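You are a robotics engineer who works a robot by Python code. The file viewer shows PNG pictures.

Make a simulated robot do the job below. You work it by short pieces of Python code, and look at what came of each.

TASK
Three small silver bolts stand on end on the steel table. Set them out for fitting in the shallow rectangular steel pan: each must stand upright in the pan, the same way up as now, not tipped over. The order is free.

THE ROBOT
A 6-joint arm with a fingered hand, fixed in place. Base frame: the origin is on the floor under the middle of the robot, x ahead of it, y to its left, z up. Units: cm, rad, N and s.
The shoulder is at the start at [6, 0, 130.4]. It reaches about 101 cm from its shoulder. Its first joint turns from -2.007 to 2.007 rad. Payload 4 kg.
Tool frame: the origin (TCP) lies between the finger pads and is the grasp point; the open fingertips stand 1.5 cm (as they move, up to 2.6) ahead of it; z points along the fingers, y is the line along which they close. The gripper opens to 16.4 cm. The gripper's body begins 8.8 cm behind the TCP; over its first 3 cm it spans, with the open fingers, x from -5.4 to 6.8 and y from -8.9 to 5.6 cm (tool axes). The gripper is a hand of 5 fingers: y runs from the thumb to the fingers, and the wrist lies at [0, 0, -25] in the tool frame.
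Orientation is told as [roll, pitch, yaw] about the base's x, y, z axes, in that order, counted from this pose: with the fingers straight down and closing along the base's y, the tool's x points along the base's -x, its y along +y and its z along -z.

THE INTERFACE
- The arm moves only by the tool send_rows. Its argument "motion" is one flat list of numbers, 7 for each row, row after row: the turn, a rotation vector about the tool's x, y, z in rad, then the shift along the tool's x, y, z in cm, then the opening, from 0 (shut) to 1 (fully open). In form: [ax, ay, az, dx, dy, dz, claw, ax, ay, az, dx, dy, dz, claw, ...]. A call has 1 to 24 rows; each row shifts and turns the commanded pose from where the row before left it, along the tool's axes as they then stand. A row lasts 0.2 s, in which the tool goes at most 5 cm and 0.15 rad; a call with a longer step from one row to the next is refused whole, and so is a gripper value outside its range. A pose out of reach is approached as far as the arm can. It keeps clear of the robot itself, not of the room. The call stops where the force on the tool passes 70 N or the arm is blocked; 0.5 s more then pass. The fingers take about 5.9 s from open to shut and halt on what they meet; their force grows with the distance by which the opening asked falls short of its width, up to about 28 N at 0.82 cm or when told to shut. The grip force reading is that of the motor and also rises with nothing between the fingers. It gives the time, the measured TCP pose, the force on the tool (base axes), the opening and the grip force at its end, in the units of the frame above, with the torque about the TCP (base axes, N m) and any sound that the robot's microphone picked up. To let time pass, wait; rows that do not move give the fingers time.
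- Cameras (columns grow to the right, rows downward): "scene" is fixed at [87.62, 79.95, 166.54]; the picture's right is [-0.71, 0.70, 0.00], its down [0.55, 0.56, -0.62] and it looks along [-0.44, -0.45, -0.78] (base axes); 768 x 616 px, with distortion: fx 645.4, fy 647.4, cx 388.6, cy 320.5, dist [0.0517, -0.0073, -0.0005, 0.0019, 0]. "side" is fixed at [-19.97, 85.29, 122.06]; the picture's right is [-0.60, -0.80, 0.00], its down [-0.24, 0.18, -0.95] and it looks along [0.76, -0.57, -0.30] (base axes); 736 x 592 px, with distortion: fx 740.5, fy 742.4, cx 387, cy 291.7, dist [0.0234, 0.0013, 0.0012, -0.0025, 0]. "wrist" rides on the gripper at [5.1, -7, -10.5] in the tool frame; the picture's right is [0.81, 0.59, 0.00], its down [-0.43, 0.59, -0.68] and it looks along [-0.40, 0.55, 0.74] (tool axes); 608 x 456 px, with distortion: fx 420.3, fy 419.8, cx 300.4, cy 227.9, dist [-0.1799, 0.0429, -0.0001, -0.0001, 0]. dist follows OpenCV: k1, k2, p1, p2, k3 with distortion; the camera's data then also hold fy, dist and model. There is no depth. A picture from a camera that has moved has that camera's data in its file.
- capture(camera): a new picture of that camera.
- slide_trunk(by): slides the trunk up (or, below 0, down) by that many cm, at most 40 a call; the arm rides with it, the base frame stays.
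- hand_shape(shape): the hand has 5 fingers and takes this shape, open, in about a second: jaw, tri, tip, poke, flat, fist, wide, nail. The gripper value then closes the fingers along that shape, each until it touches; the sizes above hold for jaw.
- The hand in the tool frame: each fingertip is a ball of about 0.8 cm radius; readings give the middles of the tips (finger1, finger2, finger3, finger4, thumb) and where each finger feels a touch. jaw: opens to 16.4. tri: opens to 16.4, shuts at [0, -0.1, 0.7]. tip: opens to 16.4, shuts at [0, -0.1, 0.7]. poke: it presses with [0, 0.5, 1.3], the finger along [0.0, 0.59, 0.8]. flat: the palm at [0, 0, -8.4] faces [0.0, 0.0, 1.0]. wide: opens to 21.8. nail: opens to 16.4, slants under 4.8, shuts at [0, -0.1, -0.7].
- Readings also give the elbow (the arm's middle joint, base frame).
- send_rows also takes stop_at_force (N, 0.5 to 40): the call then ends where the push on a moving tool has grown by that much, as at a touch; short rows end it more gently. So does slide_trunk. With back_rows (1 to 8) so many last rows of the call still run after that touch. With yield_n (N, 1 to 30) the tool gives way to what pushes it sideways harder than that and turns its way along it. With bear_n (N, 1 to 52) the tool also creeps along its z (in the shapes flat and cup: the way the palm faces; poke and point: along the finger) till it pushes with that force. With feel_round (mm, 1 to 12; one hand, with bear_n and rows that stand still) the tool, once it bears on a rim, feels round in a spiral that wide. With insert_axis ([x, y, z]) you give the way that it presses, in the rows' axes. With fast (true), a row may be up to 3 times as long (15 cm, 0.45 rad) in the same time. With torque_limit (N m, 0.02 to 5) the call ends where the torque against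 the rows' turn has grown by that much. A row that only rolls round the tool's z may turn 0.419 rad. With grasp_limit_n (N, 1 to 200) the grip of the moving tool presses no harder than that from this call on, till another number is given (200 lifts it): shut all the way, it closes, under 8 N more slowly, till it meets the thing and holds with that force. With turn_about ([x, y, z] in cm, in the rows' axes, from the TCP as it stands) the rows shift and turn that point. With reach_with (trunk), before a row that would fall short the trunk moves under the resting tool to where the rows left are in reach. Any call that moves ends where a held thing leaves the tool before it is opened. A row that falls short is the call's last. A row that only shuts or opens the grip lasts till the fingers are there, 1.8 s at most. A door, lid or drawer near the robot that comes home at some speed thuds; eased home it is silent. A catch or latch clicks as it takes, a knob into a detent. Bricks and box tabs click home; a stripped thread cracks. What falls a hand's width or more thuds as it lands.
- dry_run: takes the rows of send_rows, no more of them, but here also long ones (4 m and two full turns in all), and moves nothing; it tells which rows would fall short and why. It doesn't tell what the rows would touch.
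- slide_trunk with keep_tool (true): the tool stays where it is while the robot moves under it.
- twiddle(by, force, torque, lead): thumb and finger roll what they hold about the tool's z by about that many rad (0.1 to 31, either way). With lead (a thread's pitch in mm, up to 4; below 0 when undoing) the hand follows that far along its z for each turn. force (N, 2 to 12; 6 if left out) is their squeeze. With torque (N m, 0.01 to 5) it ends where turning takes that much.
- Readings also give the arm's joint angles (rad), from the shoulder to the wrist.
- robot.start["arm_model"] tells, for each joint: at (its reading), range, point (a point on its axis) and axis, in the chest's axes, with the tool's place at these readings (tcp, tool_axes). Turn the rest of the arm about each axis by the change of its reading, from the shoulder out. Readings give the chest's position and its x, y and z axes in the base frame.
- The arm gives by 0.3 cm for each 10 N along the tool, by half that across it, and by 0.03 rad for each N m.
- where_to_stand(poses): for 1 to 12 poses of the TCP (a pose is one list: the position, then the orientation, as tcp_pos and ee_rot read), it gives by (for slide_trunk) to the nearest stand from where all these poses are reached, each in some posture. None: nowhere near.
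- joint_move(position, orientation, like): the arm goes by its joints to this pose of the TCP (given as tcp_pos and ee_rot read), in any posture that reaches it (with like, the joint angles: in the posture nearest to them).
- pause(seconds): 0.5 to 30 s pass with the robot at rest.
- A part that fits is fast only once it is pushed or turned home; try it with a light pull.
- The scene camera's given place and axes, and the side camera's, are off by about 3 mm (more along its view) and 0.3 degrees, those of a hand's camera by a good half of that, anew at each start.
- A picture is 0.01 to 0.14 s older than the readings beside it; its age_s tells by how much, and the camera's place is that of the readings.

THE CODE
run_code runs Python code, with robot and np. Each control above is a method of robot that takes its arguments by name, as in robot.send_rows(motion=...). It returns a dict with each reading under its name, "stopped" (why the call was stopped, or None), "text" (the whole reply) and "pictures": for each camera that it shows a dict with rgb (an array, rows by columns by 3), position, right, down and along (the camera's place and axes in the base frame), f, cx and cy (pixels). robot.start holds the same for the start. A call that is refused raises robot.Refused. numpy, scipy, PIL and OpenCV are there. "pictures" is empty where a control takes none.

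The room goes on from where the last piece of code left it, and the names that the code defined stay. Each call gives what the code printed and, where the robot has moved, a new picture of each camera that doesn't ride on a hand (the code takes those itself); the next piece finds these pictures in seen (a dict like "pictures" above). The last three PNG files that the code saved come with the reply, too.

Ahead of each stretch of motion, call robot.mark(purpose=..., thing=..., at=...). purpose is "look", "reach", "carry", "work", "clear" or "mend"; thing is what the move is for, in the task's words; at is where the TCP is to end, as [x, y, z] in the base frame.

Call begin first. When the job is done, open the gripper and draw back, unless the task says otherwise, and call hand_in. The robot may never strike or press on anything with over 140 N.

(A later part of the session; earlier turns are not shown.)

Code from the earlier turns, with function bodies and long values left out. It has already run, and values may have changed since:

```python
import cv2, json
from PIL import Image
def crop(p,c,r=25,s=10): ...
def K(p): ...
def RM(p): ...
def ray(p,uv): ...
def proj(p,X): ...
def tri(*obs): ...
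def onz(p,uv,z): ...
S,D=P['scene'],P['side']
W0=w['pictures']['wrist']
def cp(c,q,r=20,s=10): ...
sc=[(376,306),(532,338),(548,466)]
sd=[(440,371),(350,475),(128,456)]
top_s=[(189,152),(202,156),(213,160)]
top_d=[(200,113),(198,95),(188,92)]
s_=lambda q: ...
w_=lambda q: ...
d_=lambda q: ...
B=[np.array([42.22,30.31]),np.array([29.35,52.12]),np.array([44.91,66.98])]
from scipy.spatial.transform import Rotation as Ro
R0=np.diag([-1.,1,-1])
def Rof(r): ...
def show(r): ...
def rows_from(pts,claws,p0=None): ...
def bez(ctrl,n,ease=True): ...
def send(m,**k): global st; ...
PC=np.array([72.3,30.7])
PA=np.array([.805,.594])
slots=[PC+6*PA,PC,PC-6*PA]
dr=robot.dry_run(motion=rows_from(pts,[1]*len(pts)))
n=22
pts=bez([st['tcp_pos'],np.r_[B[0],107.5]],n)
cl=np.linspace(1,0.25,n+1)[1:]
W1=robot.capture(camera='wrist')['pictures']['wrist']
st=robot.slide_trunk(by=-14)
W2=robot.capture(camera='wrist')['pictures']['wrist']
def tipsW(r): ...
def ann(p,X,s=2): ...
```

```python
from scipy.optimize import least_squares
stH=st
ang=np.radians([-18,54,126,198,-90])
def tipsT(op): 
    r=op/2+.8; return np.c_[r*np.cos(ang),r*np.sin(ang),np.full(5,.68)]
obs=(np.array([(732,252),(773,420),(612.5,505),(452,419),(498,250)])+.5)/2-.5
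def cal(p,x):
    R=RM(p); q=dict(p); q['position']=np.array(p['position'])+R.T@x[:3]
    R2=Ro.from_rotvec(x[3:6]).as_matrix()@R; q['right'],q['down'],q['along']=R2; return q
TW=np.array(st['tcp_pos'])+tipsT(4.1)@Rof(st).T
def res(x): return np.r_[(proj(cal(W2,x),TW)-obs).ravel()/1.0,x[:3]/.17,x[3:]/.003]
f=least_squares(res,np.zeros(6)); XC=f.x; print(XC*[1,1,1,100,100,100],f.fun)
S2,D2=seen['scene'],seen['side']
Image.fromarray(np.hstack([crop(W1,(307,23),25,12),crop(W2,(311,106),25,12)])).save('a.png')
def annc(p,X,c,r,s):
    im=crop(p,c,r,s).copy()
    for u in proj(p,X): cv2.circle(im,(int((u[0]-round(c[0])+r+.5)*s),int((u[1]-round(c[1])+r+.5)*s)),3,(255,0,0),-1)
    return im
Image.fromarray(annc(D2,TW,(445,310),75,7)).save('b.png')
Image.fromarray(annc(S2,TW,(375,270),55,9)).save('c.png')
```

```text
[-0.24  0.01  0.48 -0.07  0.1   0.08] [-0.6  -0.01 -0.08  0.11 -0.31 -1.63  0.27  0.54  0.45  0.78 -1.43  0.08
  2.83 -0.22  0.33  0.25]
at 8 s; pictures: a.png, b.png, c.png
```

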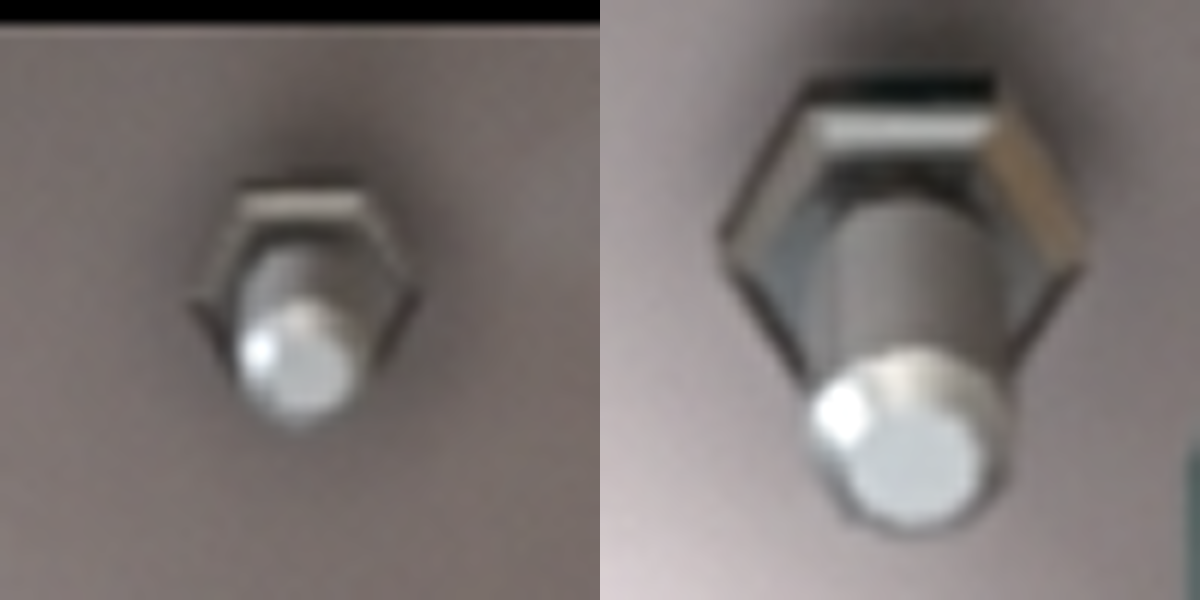

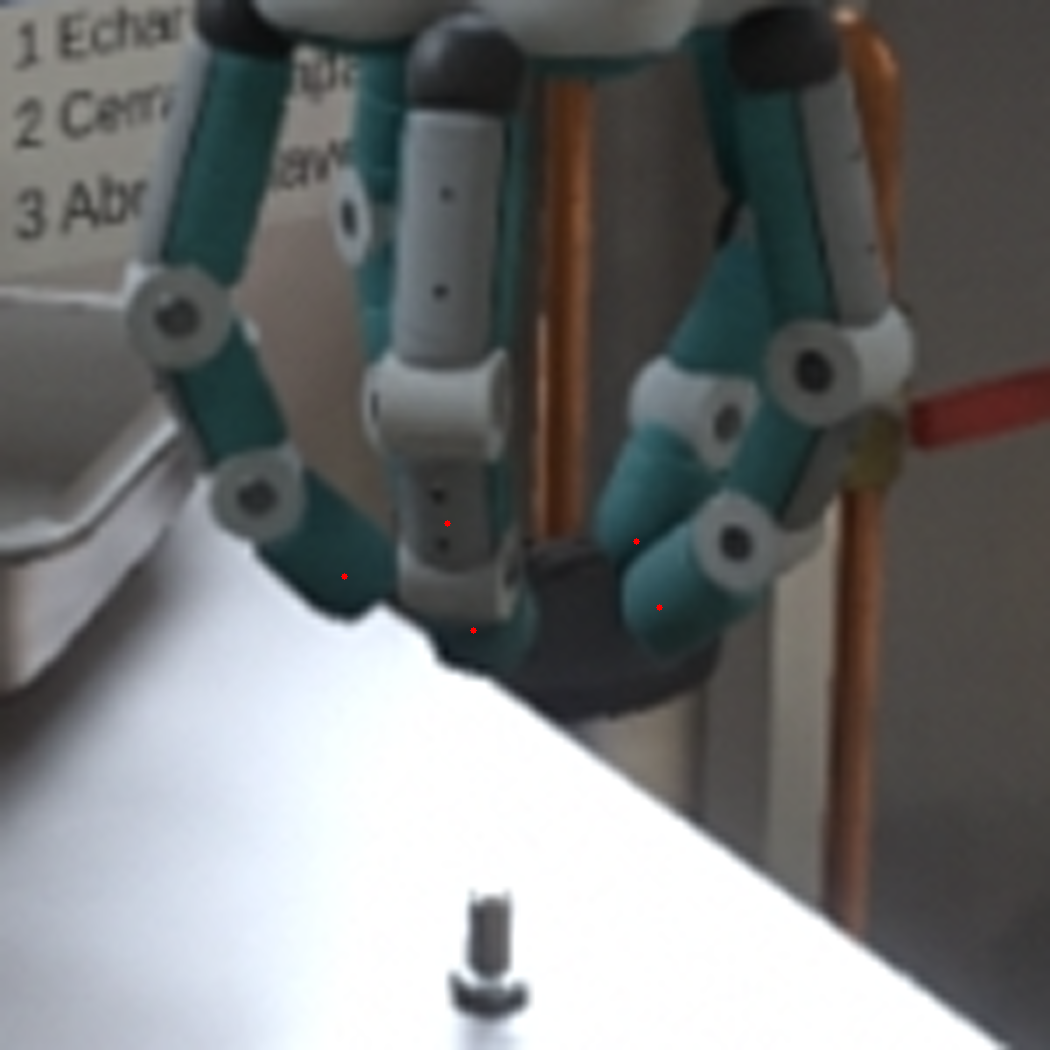

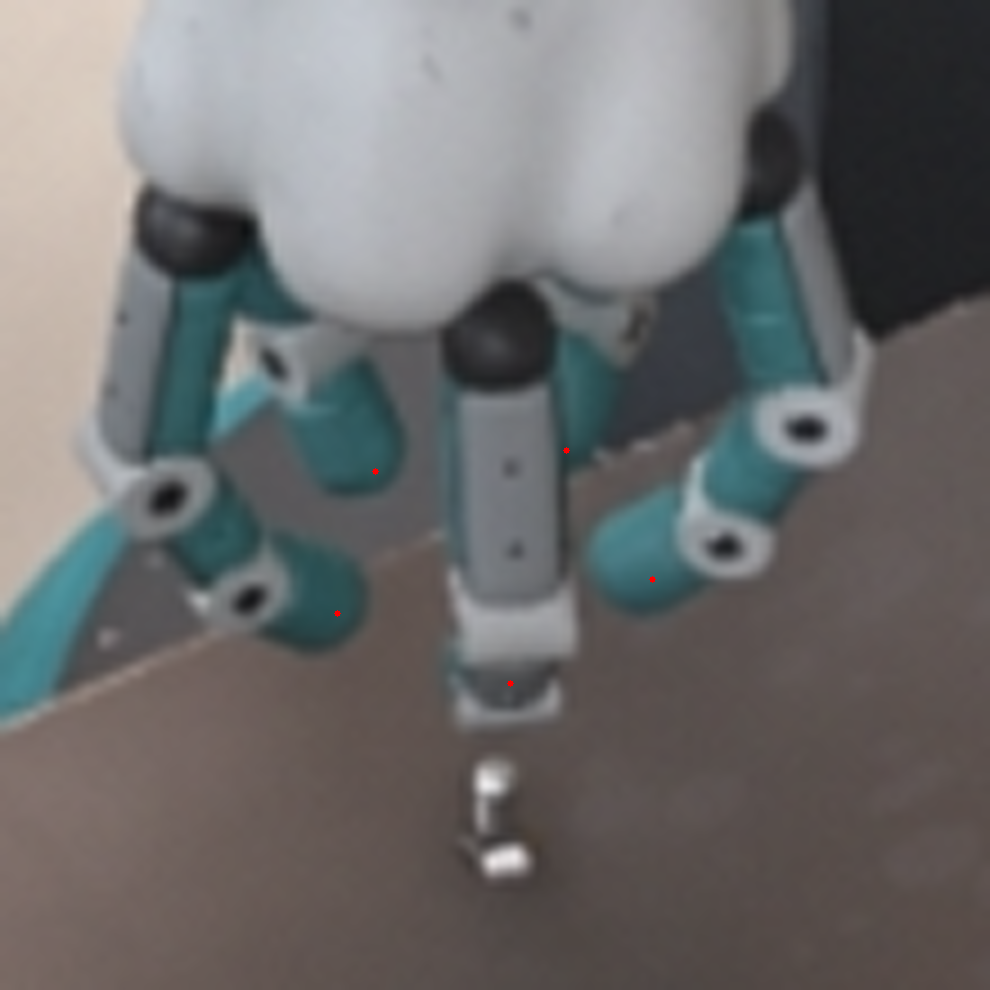

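```python
oS=np.array([-2.3,-2.2]);oD=np.array([1.3,-.5])
u1=cp((307,23),(306,374),25,12);u2=cp((311,106),(314,466),25,12)
us=np.array(cp(sc[0],top_s[0]))-oS; ud=np.array(cp(sd[0],top_d[0]))-oD
c1,c2=cal(W1,XC),cal(W2,XC)
print('fixed',tri((S,tuple(us)),(D,tuple(ud))))
print('wrist',tri((c1,u1),(c2,u2)))
print('wrist raw',tri((W1,u1),(W2,u2)))
print('all',tri((S,tuple(us)),(D,tuple(ud)),(c2,u2)))
print('side+w',tri((D,tuple(ud)),(c2,u2)))
for z in (87.0,87.2,87.4): print(z,onz(c2,u2,z))
for z in (85.1,85.3,85.5):
    a=onz(c2,cp((311,106),(122,255),25,12),z);b=onz(c2,cp((311,106),(487,255),25,12),z);print(a,b,(a+b)/2,np.linalg.norm(a-b))
a=onz(c2,cp((311,106),(207,440),25,12),87);b=onz(c2,cp((311,106),(415,440),25,12),87);print(np.linalg.norm(a-b))
for z in (84.7,84.9):
    print(onz(c2,cp((311,106),(302,70),25,12),z))
```

```text
fixed (array([42.15, 30.7 , 87.14]), [0.04, 0.04])
wrist (array([42.13, 30.65, 87.35]), [0.01, 0.01])
wrist raw (array([41.74, 30.57, 87.66]), [0.0, 0.0])
all (array([42.16, 30.72, 87.16]), [0.04, 0.05, 0.03])
side+w (array([42.15, 30.71, 87.19]), [0.03, 0.03])
87.0 [42.23 30.81 87.  ]
87.2 [42.17 30.72 87.2 ]
87.4 [42.12 30.64 87.4 ]
[42.85 30.44 85.1 ] [41.67 31.29 85.1 ] [42.26 30.86 85.1 ] 1.450955331526534
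[42.79 30.36 85.3 ] [41.63 31.2  85.3 ] [42.21 30.78 85.3 ] 1.4353571392889513
[42.73 30.29 85.5 ] [41.58 31.12 85.5 ] [42.16 30.7  85.5 ] 1.419758947051369
0.76034784091005
[41.91 30.36 84.7 ]
[41.86 30.28 84.9 ]
at 8 s; pictures: none, as the robot has not moved
```

```python
B[0]=np.array([42.16,30.71]); ZG=87.08; ZT=87.18
robot.mark(purpose='reach',thing='first small silver bolt',at=[*B[0],ZG])
p=np.array(st['tcp_pos']); n=8
pts=bez([p,np.r_[B[0],92],np.r_[B[0],90],np.r_[B[0],ZG]],n)
show(send(rows_from(pts,np.linspace(.25,.135,n+1)[1:])))
def wcap(): return cal(robot.capture(camera='wrist')['pictures']['wrist'],XC)
W3=wcap()
def axis_pts(r,zs): 
    return np.array([np.array(r['tcp_pos'])+Rof(r)@[0,0,z] for z in zs])
Image.fromarray(annc(W3,np.vstack([tipsW(st),np.r_[B[0],ZT],np.r_[st['tcp_pos'][:2],ZT]]),(306,200),90,6)).save('a.png')
```

```text
clock: 10.0
tcp_pos: [42.11, 30.55, 87.02]
ee_rot: [-0.002, 0.001, 0.001]
wrist_force: [0.4, 0.8, -0.6]
moment: [0.0, 0.04, -0.02]
opening: 2.35
finger_force: 1.8
shape: jaw
fingertips: [[1.41, -0.54, 0.44], [0.83, 1.14, 0.41], [-0.75, 1.1, 0.4], [-1.44, -0.45, 0.41], [-0.03, -1.7, 0.42]]
joint angles: [-0.702, 0.562, 0.0, 2.011, 0.002, 0.569, -0.871]
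elbow: [22.69, 14.26, 144.36]
joints allow a turn about the tool's z of: [3.84, -2.094]
trunk travel left (down, up): [-69.2, 29.8]
chest position: [0.22, 0.23, 116.41]
chest axes: [[1.0, 0.0, -0.001], [0.0, 1.0, -0.002], [0.001, 0.002, 1.0]]
at 10 s; pictures: scene, side, a.png
```

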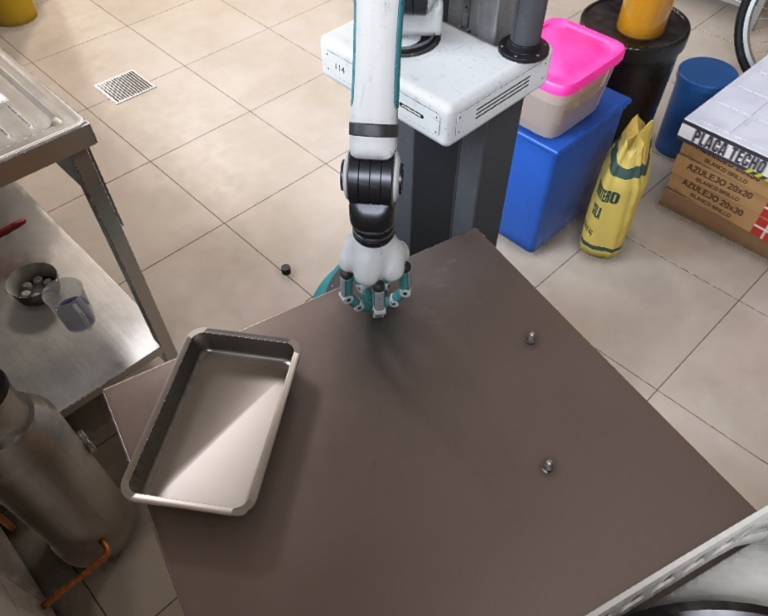

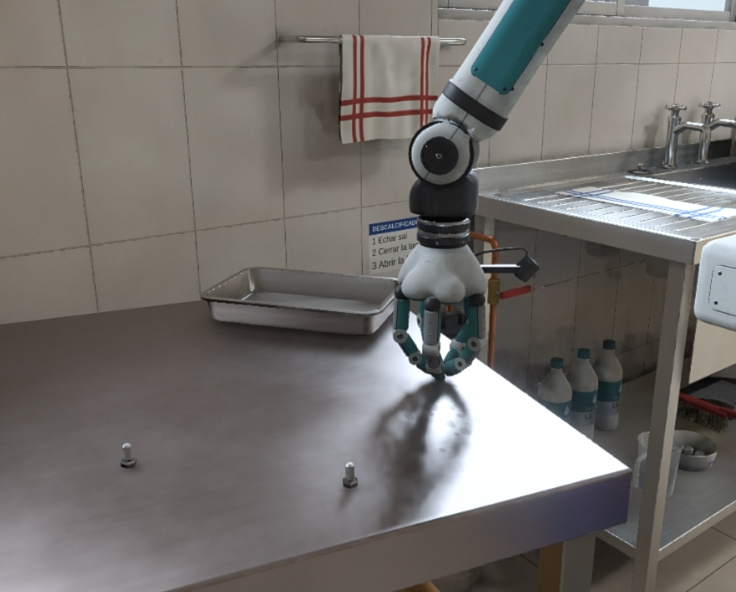

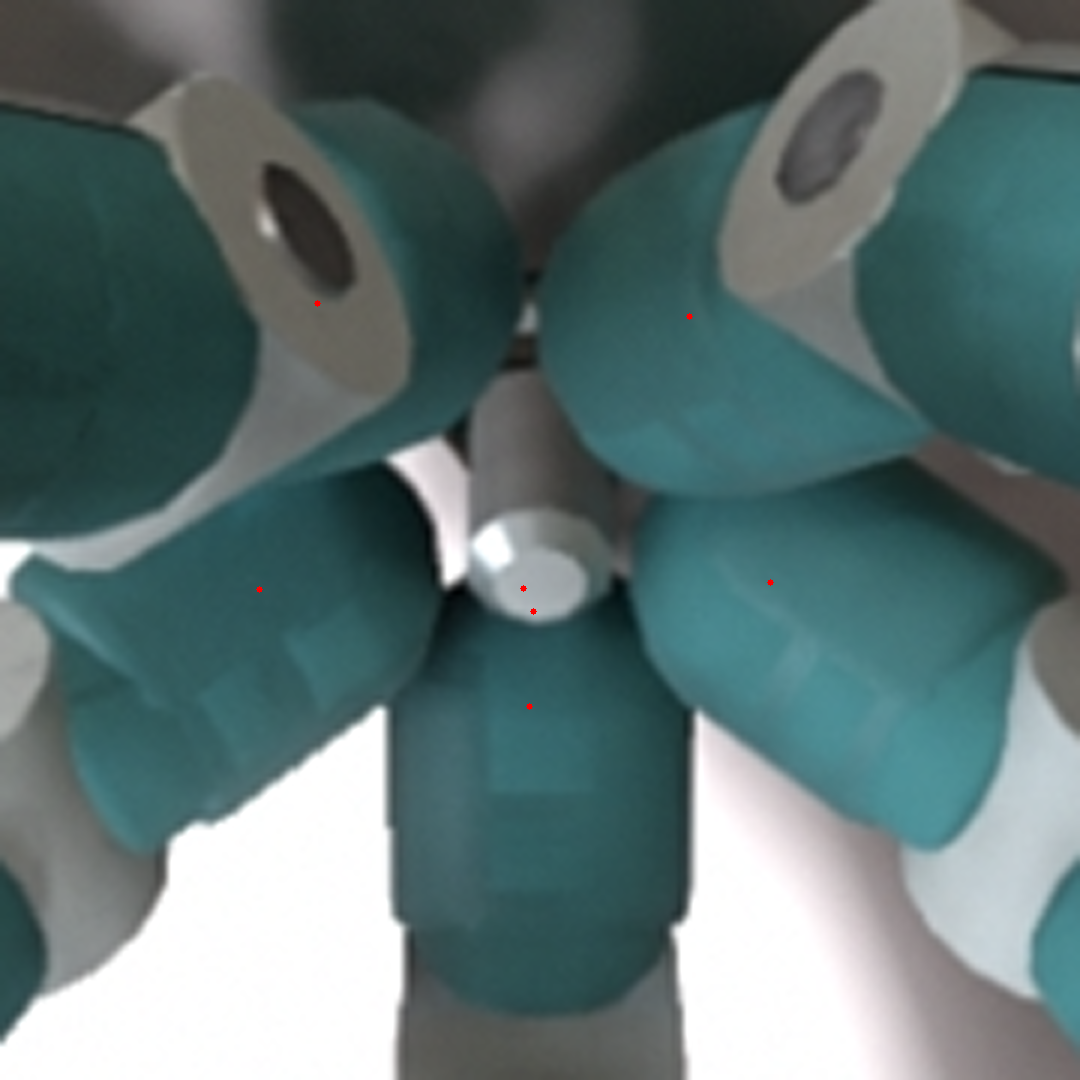

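```python
robot.mark(purpose='reach',thing='first small silver bolt',at=[42.07,30.6,86.72])
p=np.array(st['tcp_pos']); q=p+[-.04,.05,-.3]
show(send(rows_from([q,q,q],[.135,0,0]),grasp_limit_n=6))
W4=wcap()
Image.fromarray(annc(W4,np.vstack([tipsW(st),np.r_[st['tcp_pos'][:2],ZT]]),(306,200),90,6)).save('a.png')
def cap(c): return robot.capture(camera=c)['pictures'][c]
Dn=cap('side'); Image.fromarray(crop(Dn,proj(Dn,st['tcp_pos'])[0],45,10)).save('b.png')
```

```text
clock: 11.8
tcp_pos: [41.99, 30.67, 86.79]
ee_rot: [-0.002, 0.001, 0.001]
wrist_force: [-1.4, 0.0, 4.2]
mean force: [-0.83, -0.12, 3.7]
moment: [-0.04, 0.01, 0.02]
opening: 0.59
finger_force: 5.6
shape: jaw
fingertips: [[0.77, -0.34, 0.67], [0.64, 0.83, 0.6], [-0.66, 0.8, 0.62], [-1.02, -0.2, 0.57], [-0.02, -0.99, 0.65]]
touch: [[0.48, -0.13, 0.7], -, [-0.32, 0.54, 0.63], [-0.63, -0.23, 0.8], [-0.25, -0.43, 0.75]]
joint angles: [-0.703, 0.567, 0.0, 2.009, 0.002, 0.565, -0.869]
elbow: [23.07, 14.45, 143.97]
joints allow a turn about the tool's z of: [3.84, -2.094]
trunk travel left (down, up): [-69.2, 29.8]
chest position: [0.2, 0.21, 116.42]
chest axes: [[1.0, 0.0, -0.0008], [0.0, 1.0, -0.0019], [0.0008, 0.0019, 1.0]]
at 12 s; pictures: scene, side, a.png, b.png
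```

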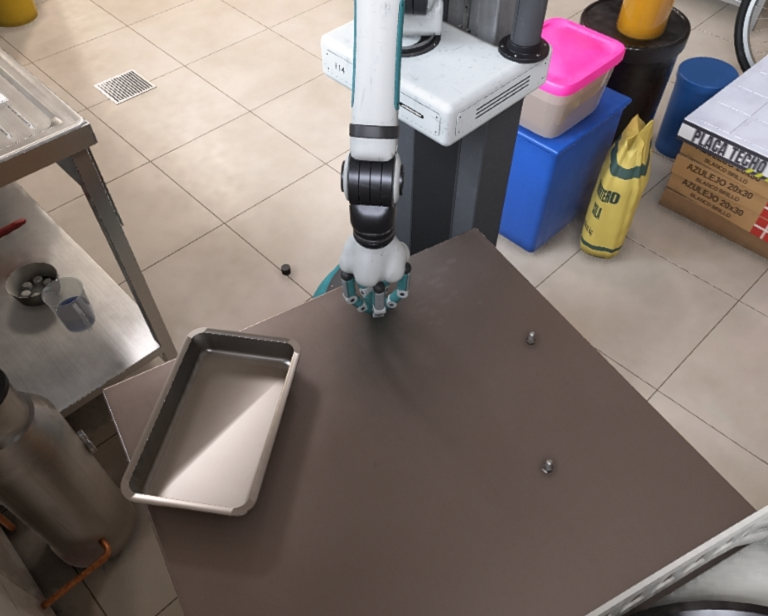

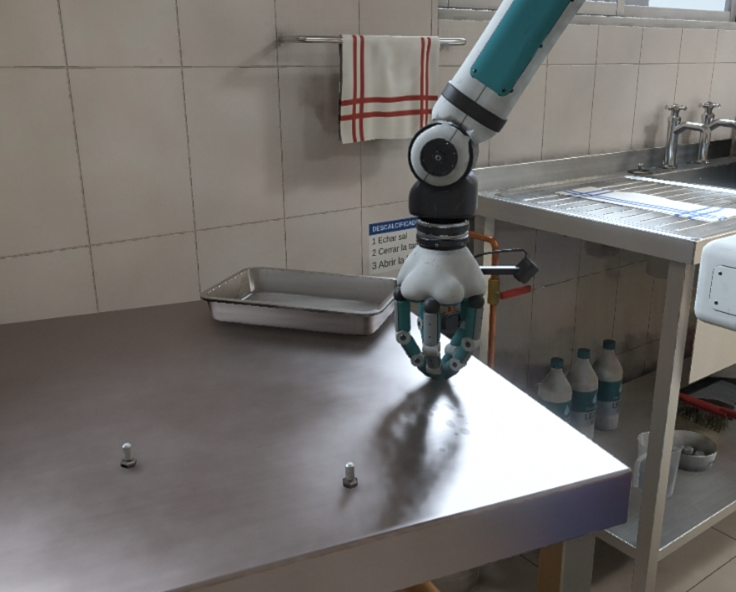

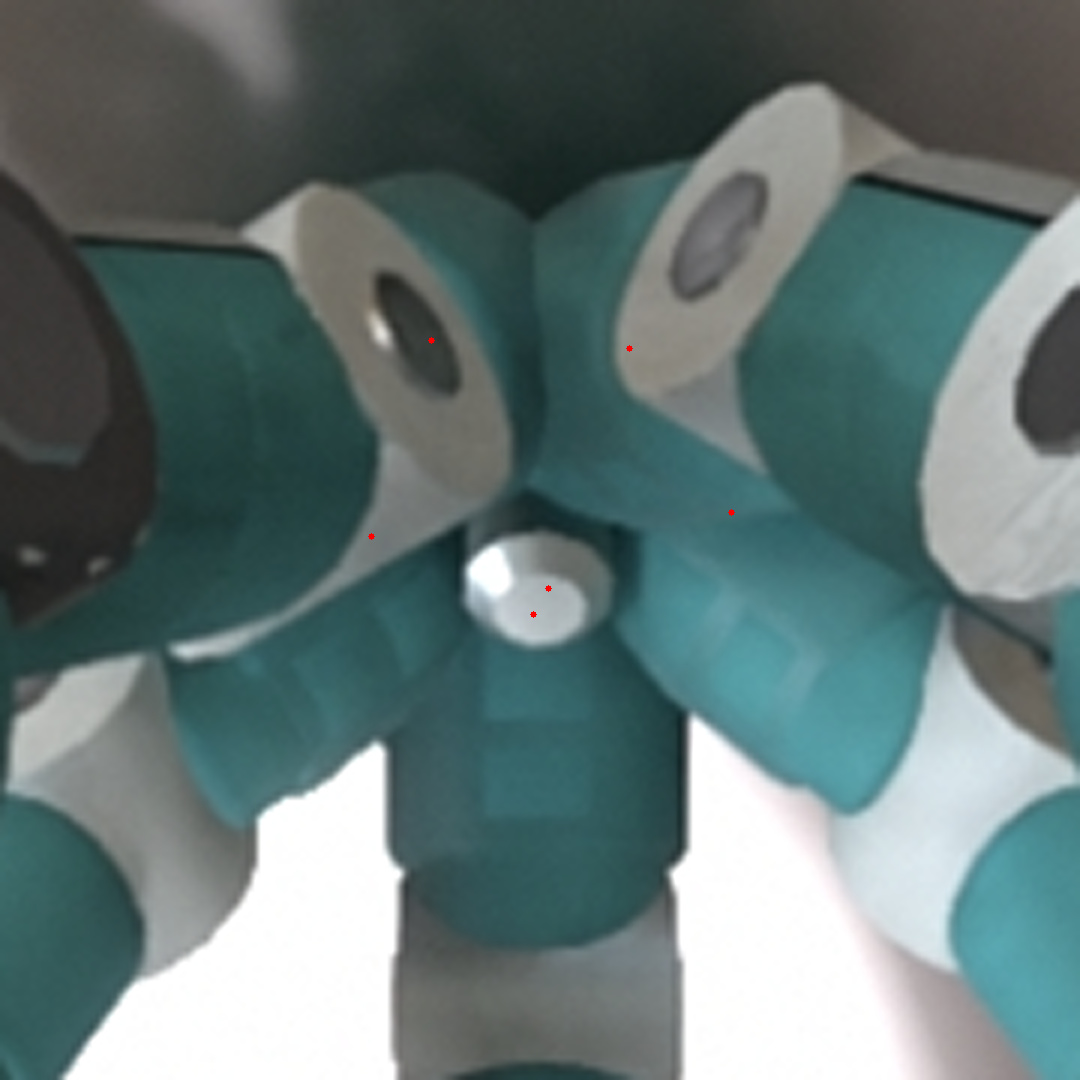

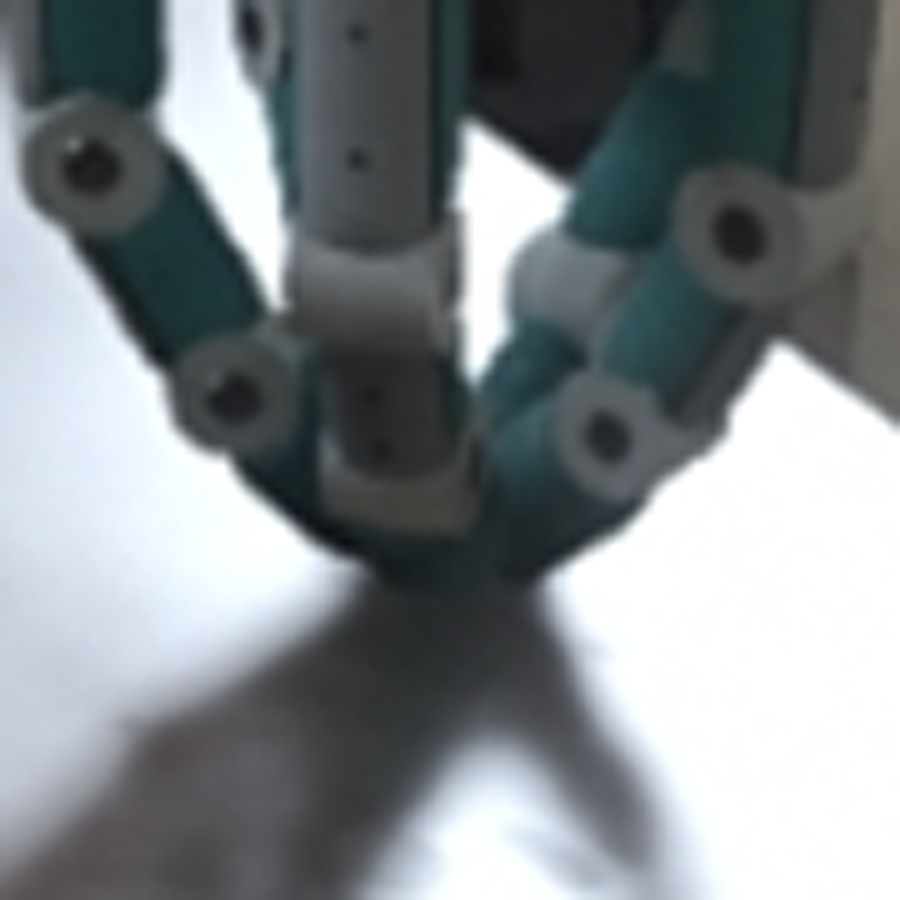

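```python
PN=np.array([-PA[1],PA[0]])
rim=np.array([np.r_[PC+a*PA+b*PN,89.4] for a in np.linspace(-13.2,13.2,40) for b in(-8.5,8.5)]+[np.r_[PC+a*PA+b*PN,89.4] for b in np.linspace(-8.5,8.5,30) for a in(-13.2,13.2)])
def clearance(pts):
    out=[]
    for q in pts:
        r=np.linalg.norm(rim[:,:2]-q[:2],axis=1).min()-.5; dz=89.4-q[2]
        prof=np.array([[0,-2.1],[.8,-2.1],[2,-1.4],[3.6,0],[4.6,1.8],[5.8,3.8],[5.8,9]])
        out.append(round(float(np.linalg.norm(prof-[r,dz],axis=1).min()),1))
    return out
slots=[PC-5*PA,PC,PC+5*PA]
p=np.array(st['tcp_pos'])
pts=bez([p,p+[0,0,11],np.r_[slots[0],99],np.r_[slots[0],89.5]],17)
print(pts,clearance(pts))
assert min(clearance(pts))>2
robot.mark(purpose='carry',thing='first small silver bolt',at=[*slots[0],87.0])
show(send(rows_from(pts,[0]*len(pts))))
def look():
    global Wn,Dn,Sn
    Wn=wcap();Dn=cap('side');Sn=cap('scene')
    a=annc(Wn,axis_pts(st,[-.4]),(306,200),100,3)
    Image.fromarray(np.hstack([a,annc(Dn,axis_pts(st,[1.9]),proj(Dn,st['tcp_pos'])[0],30,10),crop(Sn,proj(Sn,st['tcp_pos'])[0],50,6)])).save('a.png')
look()
```

```text
[[42.   30.67 87.13]
 [42.12 30.66 88.08]
 [42.58 30.6  89.49]
 [43.62 30.49 91.12]
 [45.32 30.3  92.68]
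 [47.57 30.05 93.98]
 [50.19 29.75 94.95]
 [53.03 29.43 95.59]
 [55.98 29.11 95.88]
 [58.9  28.78 95.83]
 [61.66 28.47 95.42]
 [64.13 28.19 94.65]
 [66.13 27.97 93.51]
 [67.48 27.82 92.12]
 [68.1  27.75 90.78]
 [68.26 27.73 89.84]
 [68.27 27.73 89.5 ]] [8.5, 8.6, 8.7, 8.7, 7.9, 6.8, 5.7, 4.7, 4.4, 4.3, 4.4, 4.7, 4.8, 4.4, 4.2, 3.8, 3.6]
clock: 15.7
tcp_pos: [68.23, 27.67, 89.59]
ee_rot: [-0.002, 0.001, 0.001]
wrist_force: [0.0, 0.2, -1.2]
moment: [-0.01, -0.01, -0.01]
opening: 0.6
finger_force: 5.9
shape: jaw
fingertips: [[0.8, -0.28, 0.61], [0.55, 0.96, 0.54], [-0.59, 1.03, 0.61], [-0.93, -0.23, 0.53], [0.0, -0.86, 0.57]]
touch: [[0.3, -0.15, 0.76], [0.18, 0.52, 0.79], [-0.38, 0.51, 0.75], [-0.46, -0.04, 0.59], [-0.12, -0.32, 0.68]]
joint angles: [-0.417, 0.983, 0.0, 1.14, 0.0, 1.019, -1.154]
elbow: [34.8, 13.02, 132.67]
joints allow a turn about the tool's z of: [4.014, -1.745]
trunk travel left (down, up): [-69.2, 29.8]
chest position: [0.22, 0.29, 116.31]
chest axes: [[1.0, 0.0, -0.0021], [0.0, 1.0, -0.002], [0.0021, 0.002, 1.0]]
at 16 s; pictures: scene, side, a.png
```

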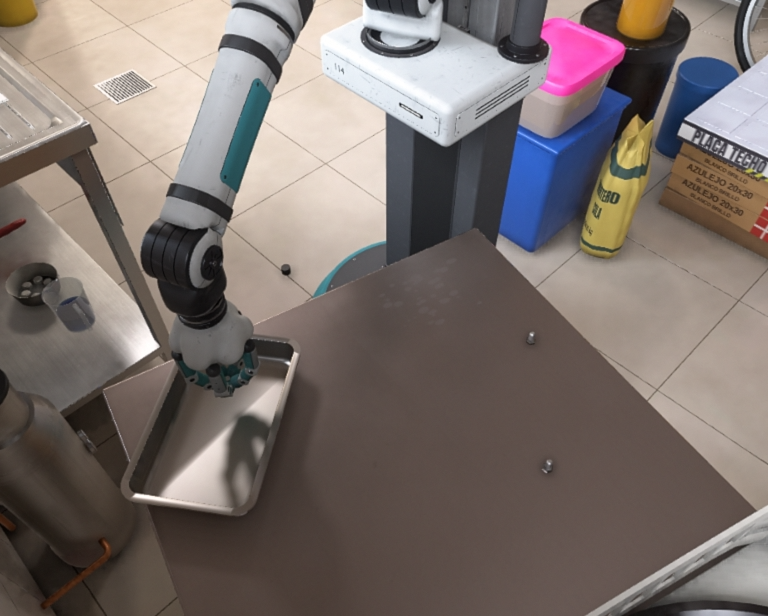

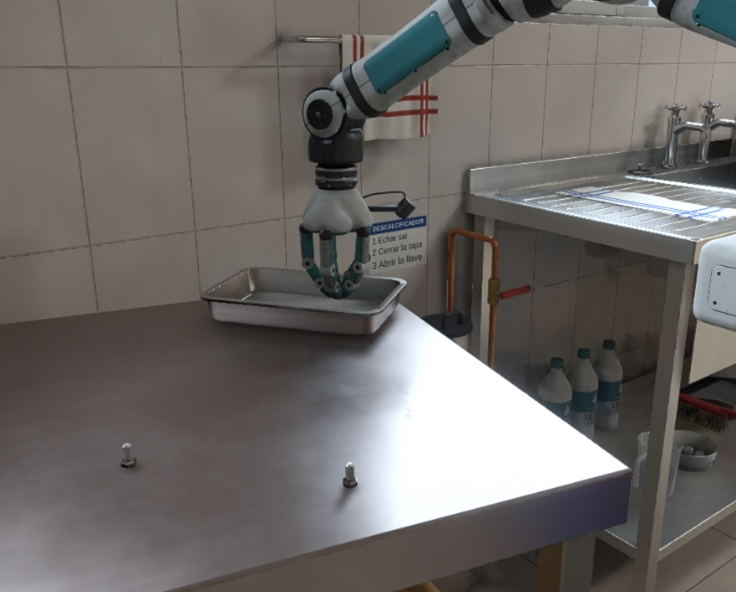

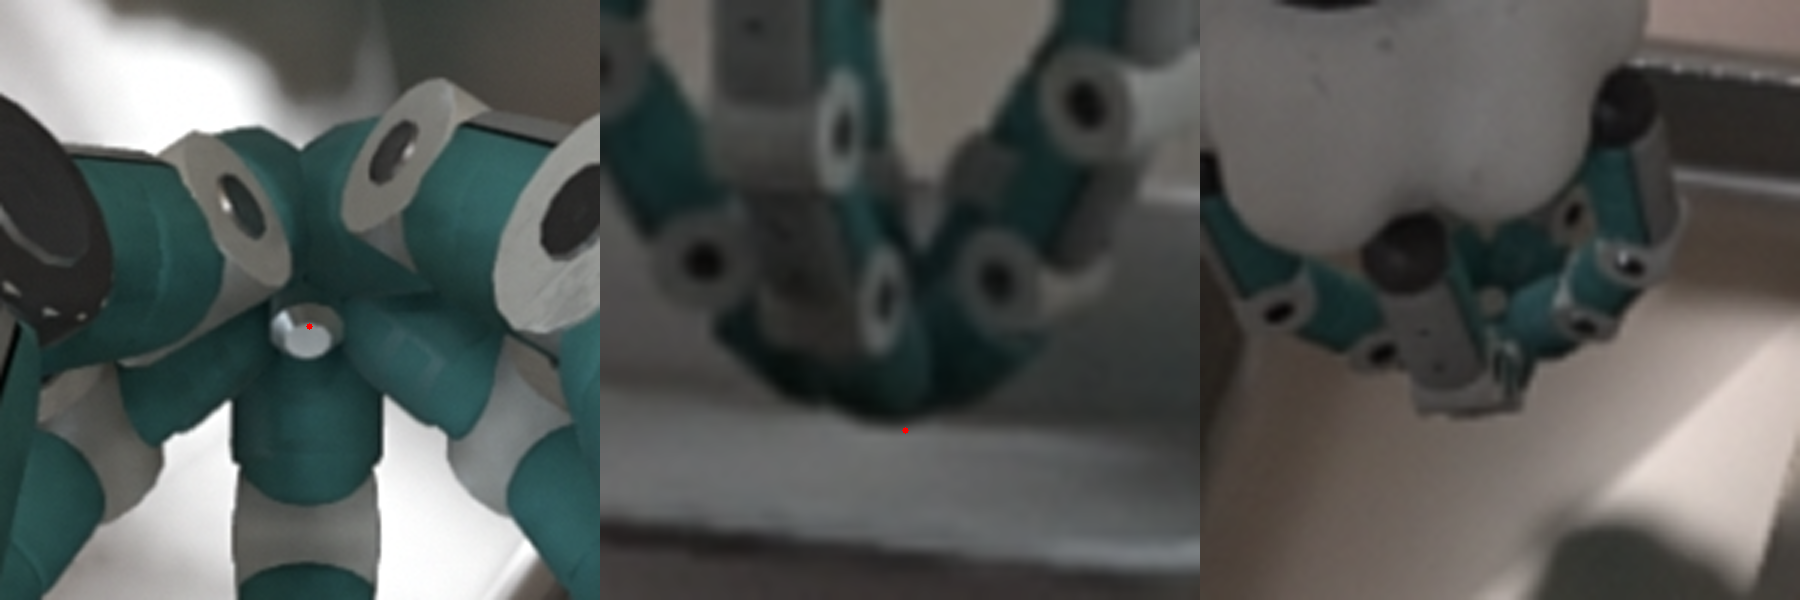

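```python
p=np.array(st['tcp_pos'])
zs=[88.9,88.2,87.7]+list(np.arange(87.5,86.55,-.1))
show(send(rows_from([np.r_[p[:2],z] for z in zs],[0]*len(zs)),stop_at_force=2))
look()
```

```text
clock: 17.9
tcp_pos: [68.34, 27.8, 87.35]
ee_rot: [-0.002, 0.001, 0.001]
wrist_force: [-0.9, -0.2, 1.4]
moment: [0.01, 0.02, -0.01]
opening: 0.59
finger_force: 6.1
shape: jaw
fingertips: [[0.8, -0.28, 0.61], [0.55, 0.96, 0.54], [-0.5, 1.05, 0.67], [-0.93, -0.23, 0.53], [0.0, -0.86, 0.57]]
touch: [[0.45, -0.13, 0.8], [0.19, 0.6, 0.57], [-0.28, 0.6, 0.87], [-0.46, 0.15, 0.64], [-0.13, -0.28, 0.63]]
joint angles: [-0.417, 1.023, 0.0, 1.126, 0.0, 0.993, -1.154]
elbow: [35.46, 12.65, 131.31]
joints allow a turn about the tool's z of: [4.014, -1.745]
trunk travel left (down, up): [-69.2, 29.8]
chest position: [0.21, 0.28, 116.31]
chest axes: [[1.0, 0.0, -0.0019], [0.0, 1.0, -0.0019], [0.0019, 0.0019, 1.0]]
stopped in row 8: the force on the tool changed by as much as was asked; the commanded pose now lies on the row's line, as far along as the tool got
at 18 s; pictures: scene, side, a.png
```

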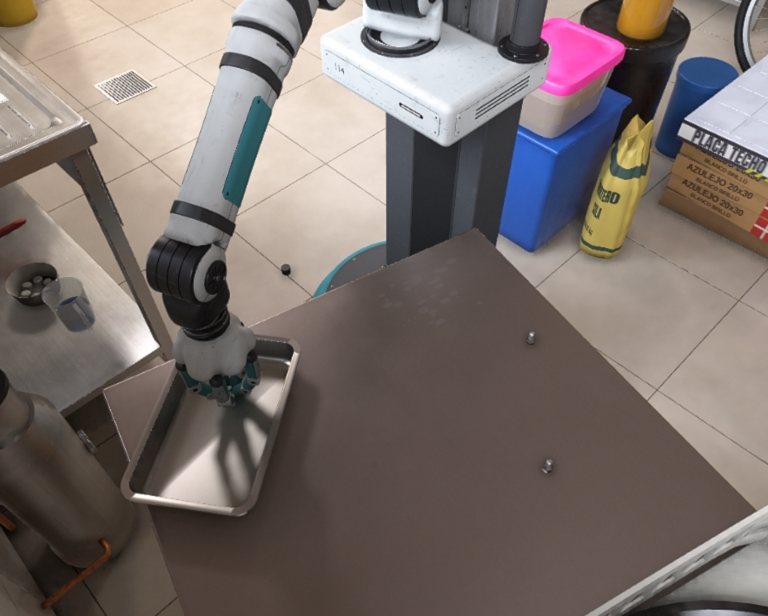

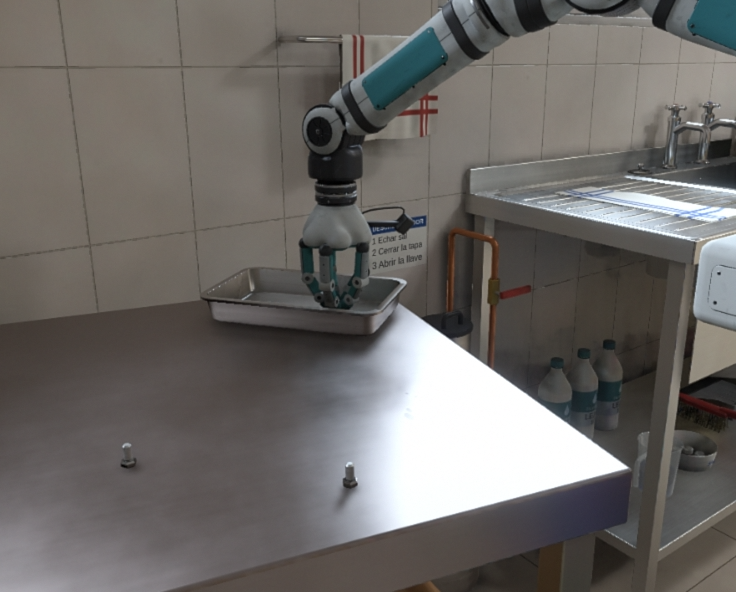

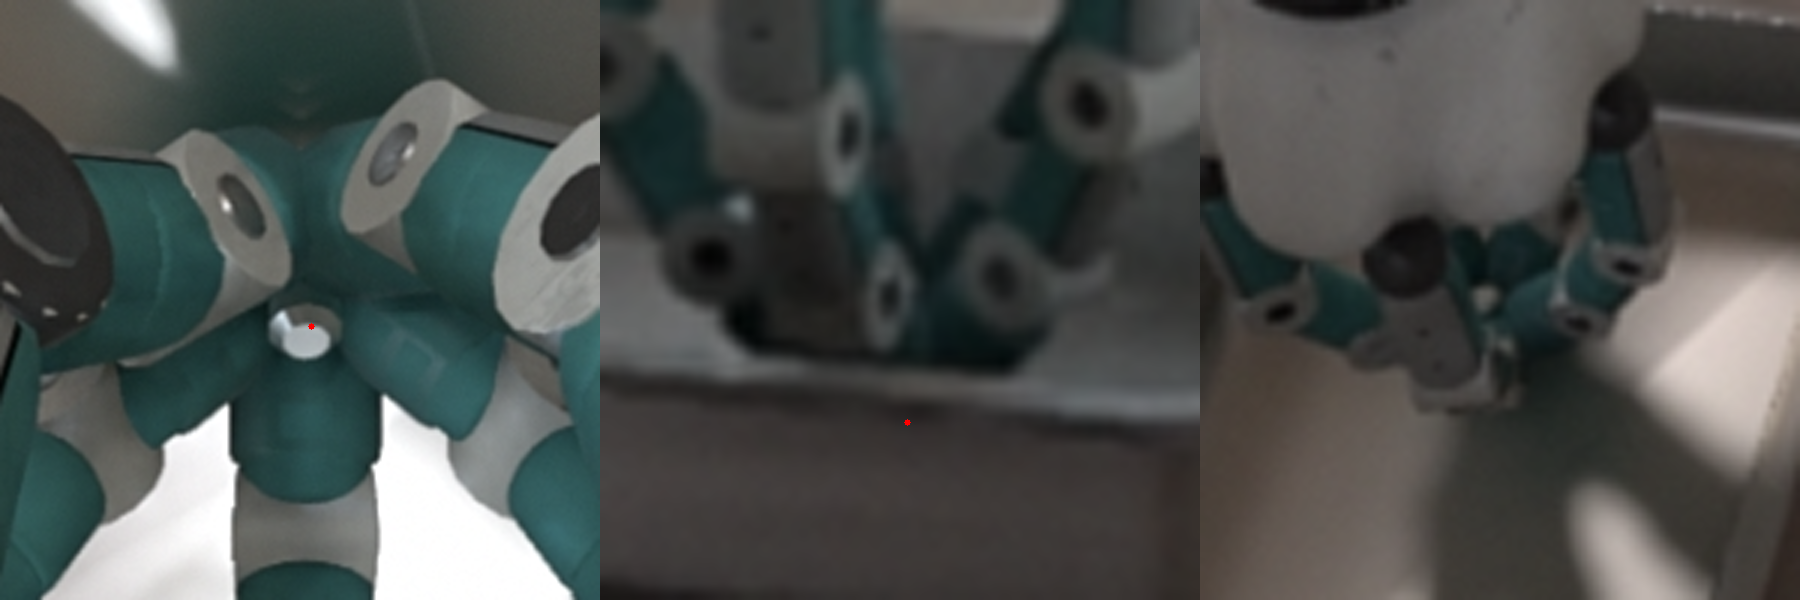

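```python
for i in (1,2):
    X,e=tri((S,tuple(np.array(cp(sc[i],top_s[i]))-oS)),(D,tuple(np.array(cp(sd[i],top_d[i]))-oD)));print(X,e);B[i]=X[:2]
p=np.array(st['tcp_pos']); placed=[p.copy()]
robot.mark(purpose='clear',thing='first small silver bolt',at=[p[0],p[1],p[2]])
show(send(rows_from([p]*6,[.07,.1,.13,.16,.19,.22])))
look()
```

```text
[29.36 52.42 87.11] [0.02, 0.02]
[44.91 67.19 87.18] [0.04, 0.04]
clock: 20.9
tcp_pos: [68.35, 27.8, 87.31]
ee_rot: [-0.002, 0.001, 0.001]
wrist_force: [0.1, -1.0, 0.3]
mean force: [-0.03, -0.1, 0.18]
moment: [0.02, -0.01, -0.05]
opening: 3.57
finger_force: 0.2
shape: jaw
fingertips: [[2.41, -0.81, 0.59], [1.44, 2.04, 0.66], [-1.49, 2.09, 0.61], [-2.48, -0.78, 0.65], [0.02, -2.61, 0.74]]
joint angles: [-0.417, 1.025, 0.0, 1.127, 0.0, 0.991, -1.154]
elbow: [35.46, 12.65, 131.31]
joints allow a turn about the tool's z of: [4.014, -1.745]
trunk travel left (down, up): [-69.2, 29.8]
chest position: [0.23, 0.29, 116.31]
chest axes: [[1.0, 0.0, -0.0021], [0.0, 1.0, -0.002], [0.0021, 0.002, 1.0]]
at 21 s; pictures: scene, side, a.png
```

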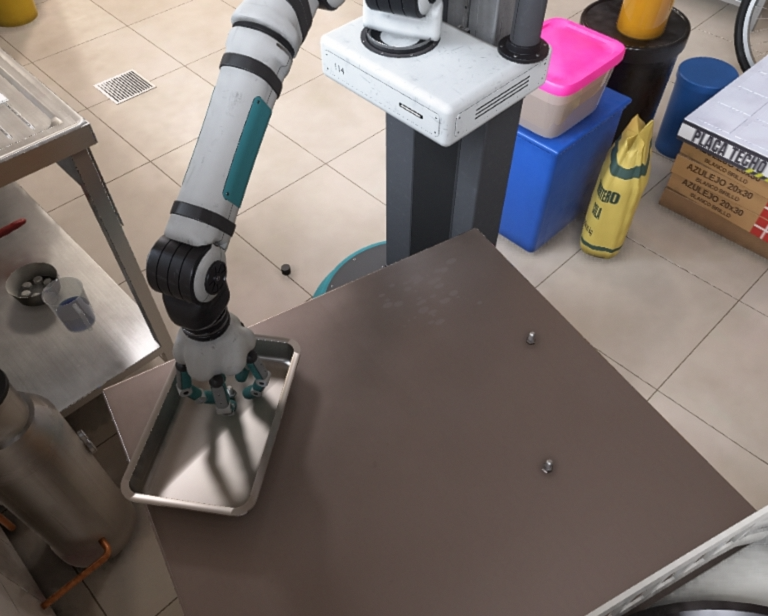

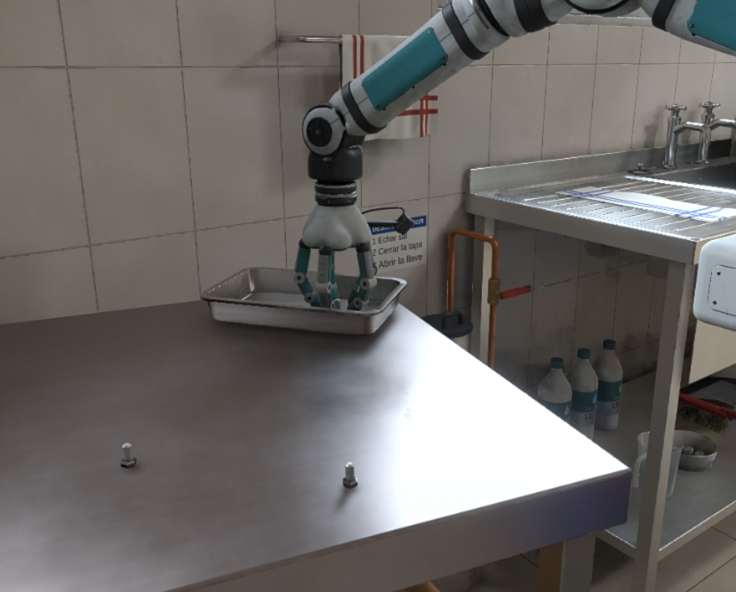

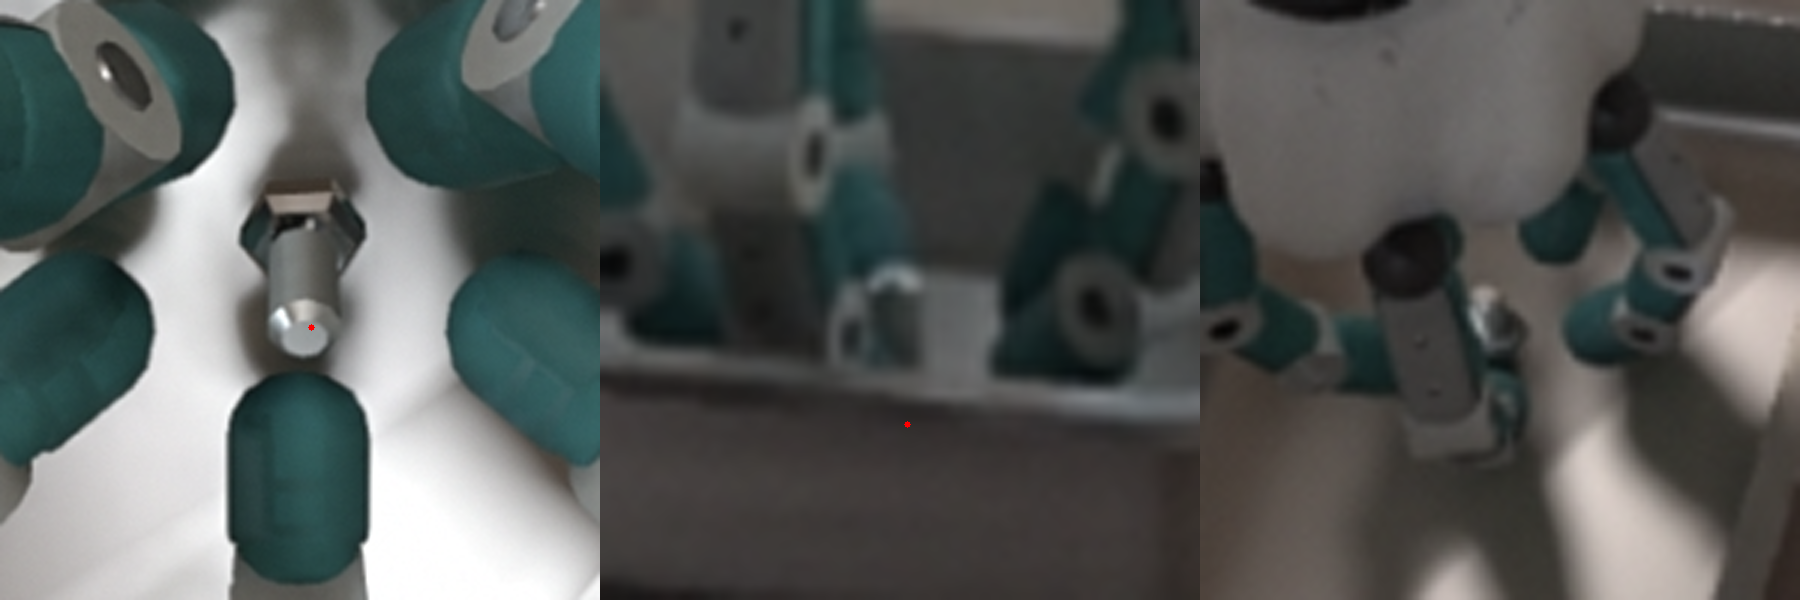

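```python
p=np.array(st['tcp_pos'])
pts=bez([p,p+[0,0,7],p+[0,0,13],np.r_[B[1],99],np.r_[B[1],90.5]],22)
print(pts,clearance(pts))
assert min(clearance(pts))>2
robot.mark(purpose='reach',thing='second small silver bolt',at=[*B[1],86.9])
show(send(rows_from(pts,[.22]*len(pts))))
Wn=wcap(); cB=np.round(proj(Wn,np.r_[B[1],ZT])[0])
Image.fromarray(annc(Wn,[np.r_[B[1],ZT]],cB,50,8)).save('a.png')
```

```text
[[68.35 27.8  87.63]
 [68.34 27.81 88.56]
 [68.21 27.89 90.01]
 [67.65 28.24 91.84]
 [66.33 29.08 93.6 ]
 [64.33 30.34 94.97]
 [61.9  31.87 95.94]
 [59.19 33.58 96.61]
 [56.29 35.41 97.04]
 [53.28 37.32 97.28]
 [50.2  39.26 97.34]
 [47.13 41.2  97.24]
 [44.11 43.11 96.99]
 [41.2  44.94 96.61]
 [38.47 46.67 96.09]
 [35.96 48.25 95.45]
 [33.74 49.65 94.68]
 [31.89 50.82 93.78]
 [30.49 51.71 92.75]
 [29.65 52.23 91.68]
 [29.38 52.41 90.82]
 [29.36 52.42 90.5 ]] [2.9, 3.3, 4.0, 4.4, 4.7, 4.4, 4.4, 5.1, 6.6, 8.6, 10.9, 13.4, 16.1, 18.9, 21.3, 23.6, 25.7, 27.5, 28.8, 29.5, 29.6, 29.6]
clock: 25.6
tcp_pos: [29.36, 52.38, 90.4]
ee_rot: [-0.003, 0.001, 0.001]
wrist_force: [0.3, 0.0, 0.5]
moment: [0.0, 0.01, 0.0]
opening: 3.61
finger_force: 0.0
shape: jaw
fingertips: [[2.41, -0.81, 0.59], [1.44, 2.04, 0.66], [-1.49, 2.09, 0.61], [-2.48, -0.78, 0.65], [0.02, -2.61, 0.74]]
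joint angles: [-1.15, 0.691, 0.0, 1.651, 0.002, 0.799, -0.422]
elbow: [16.42, 23.12, 140.88]
joints allow a turn about the tool's z of: [3.316, -2.443]
trunk travel left (down, up): [-69.2, 29.8]
chest position: [0.06, 0.34, 116.39]
chest axes: [[1.0, 0.0, -0.0006], [0.0, 1.0, -0.0029], [0.0006, 0.0029, 1.0]]
at 26 s; pictures: scene, side, a.png
```

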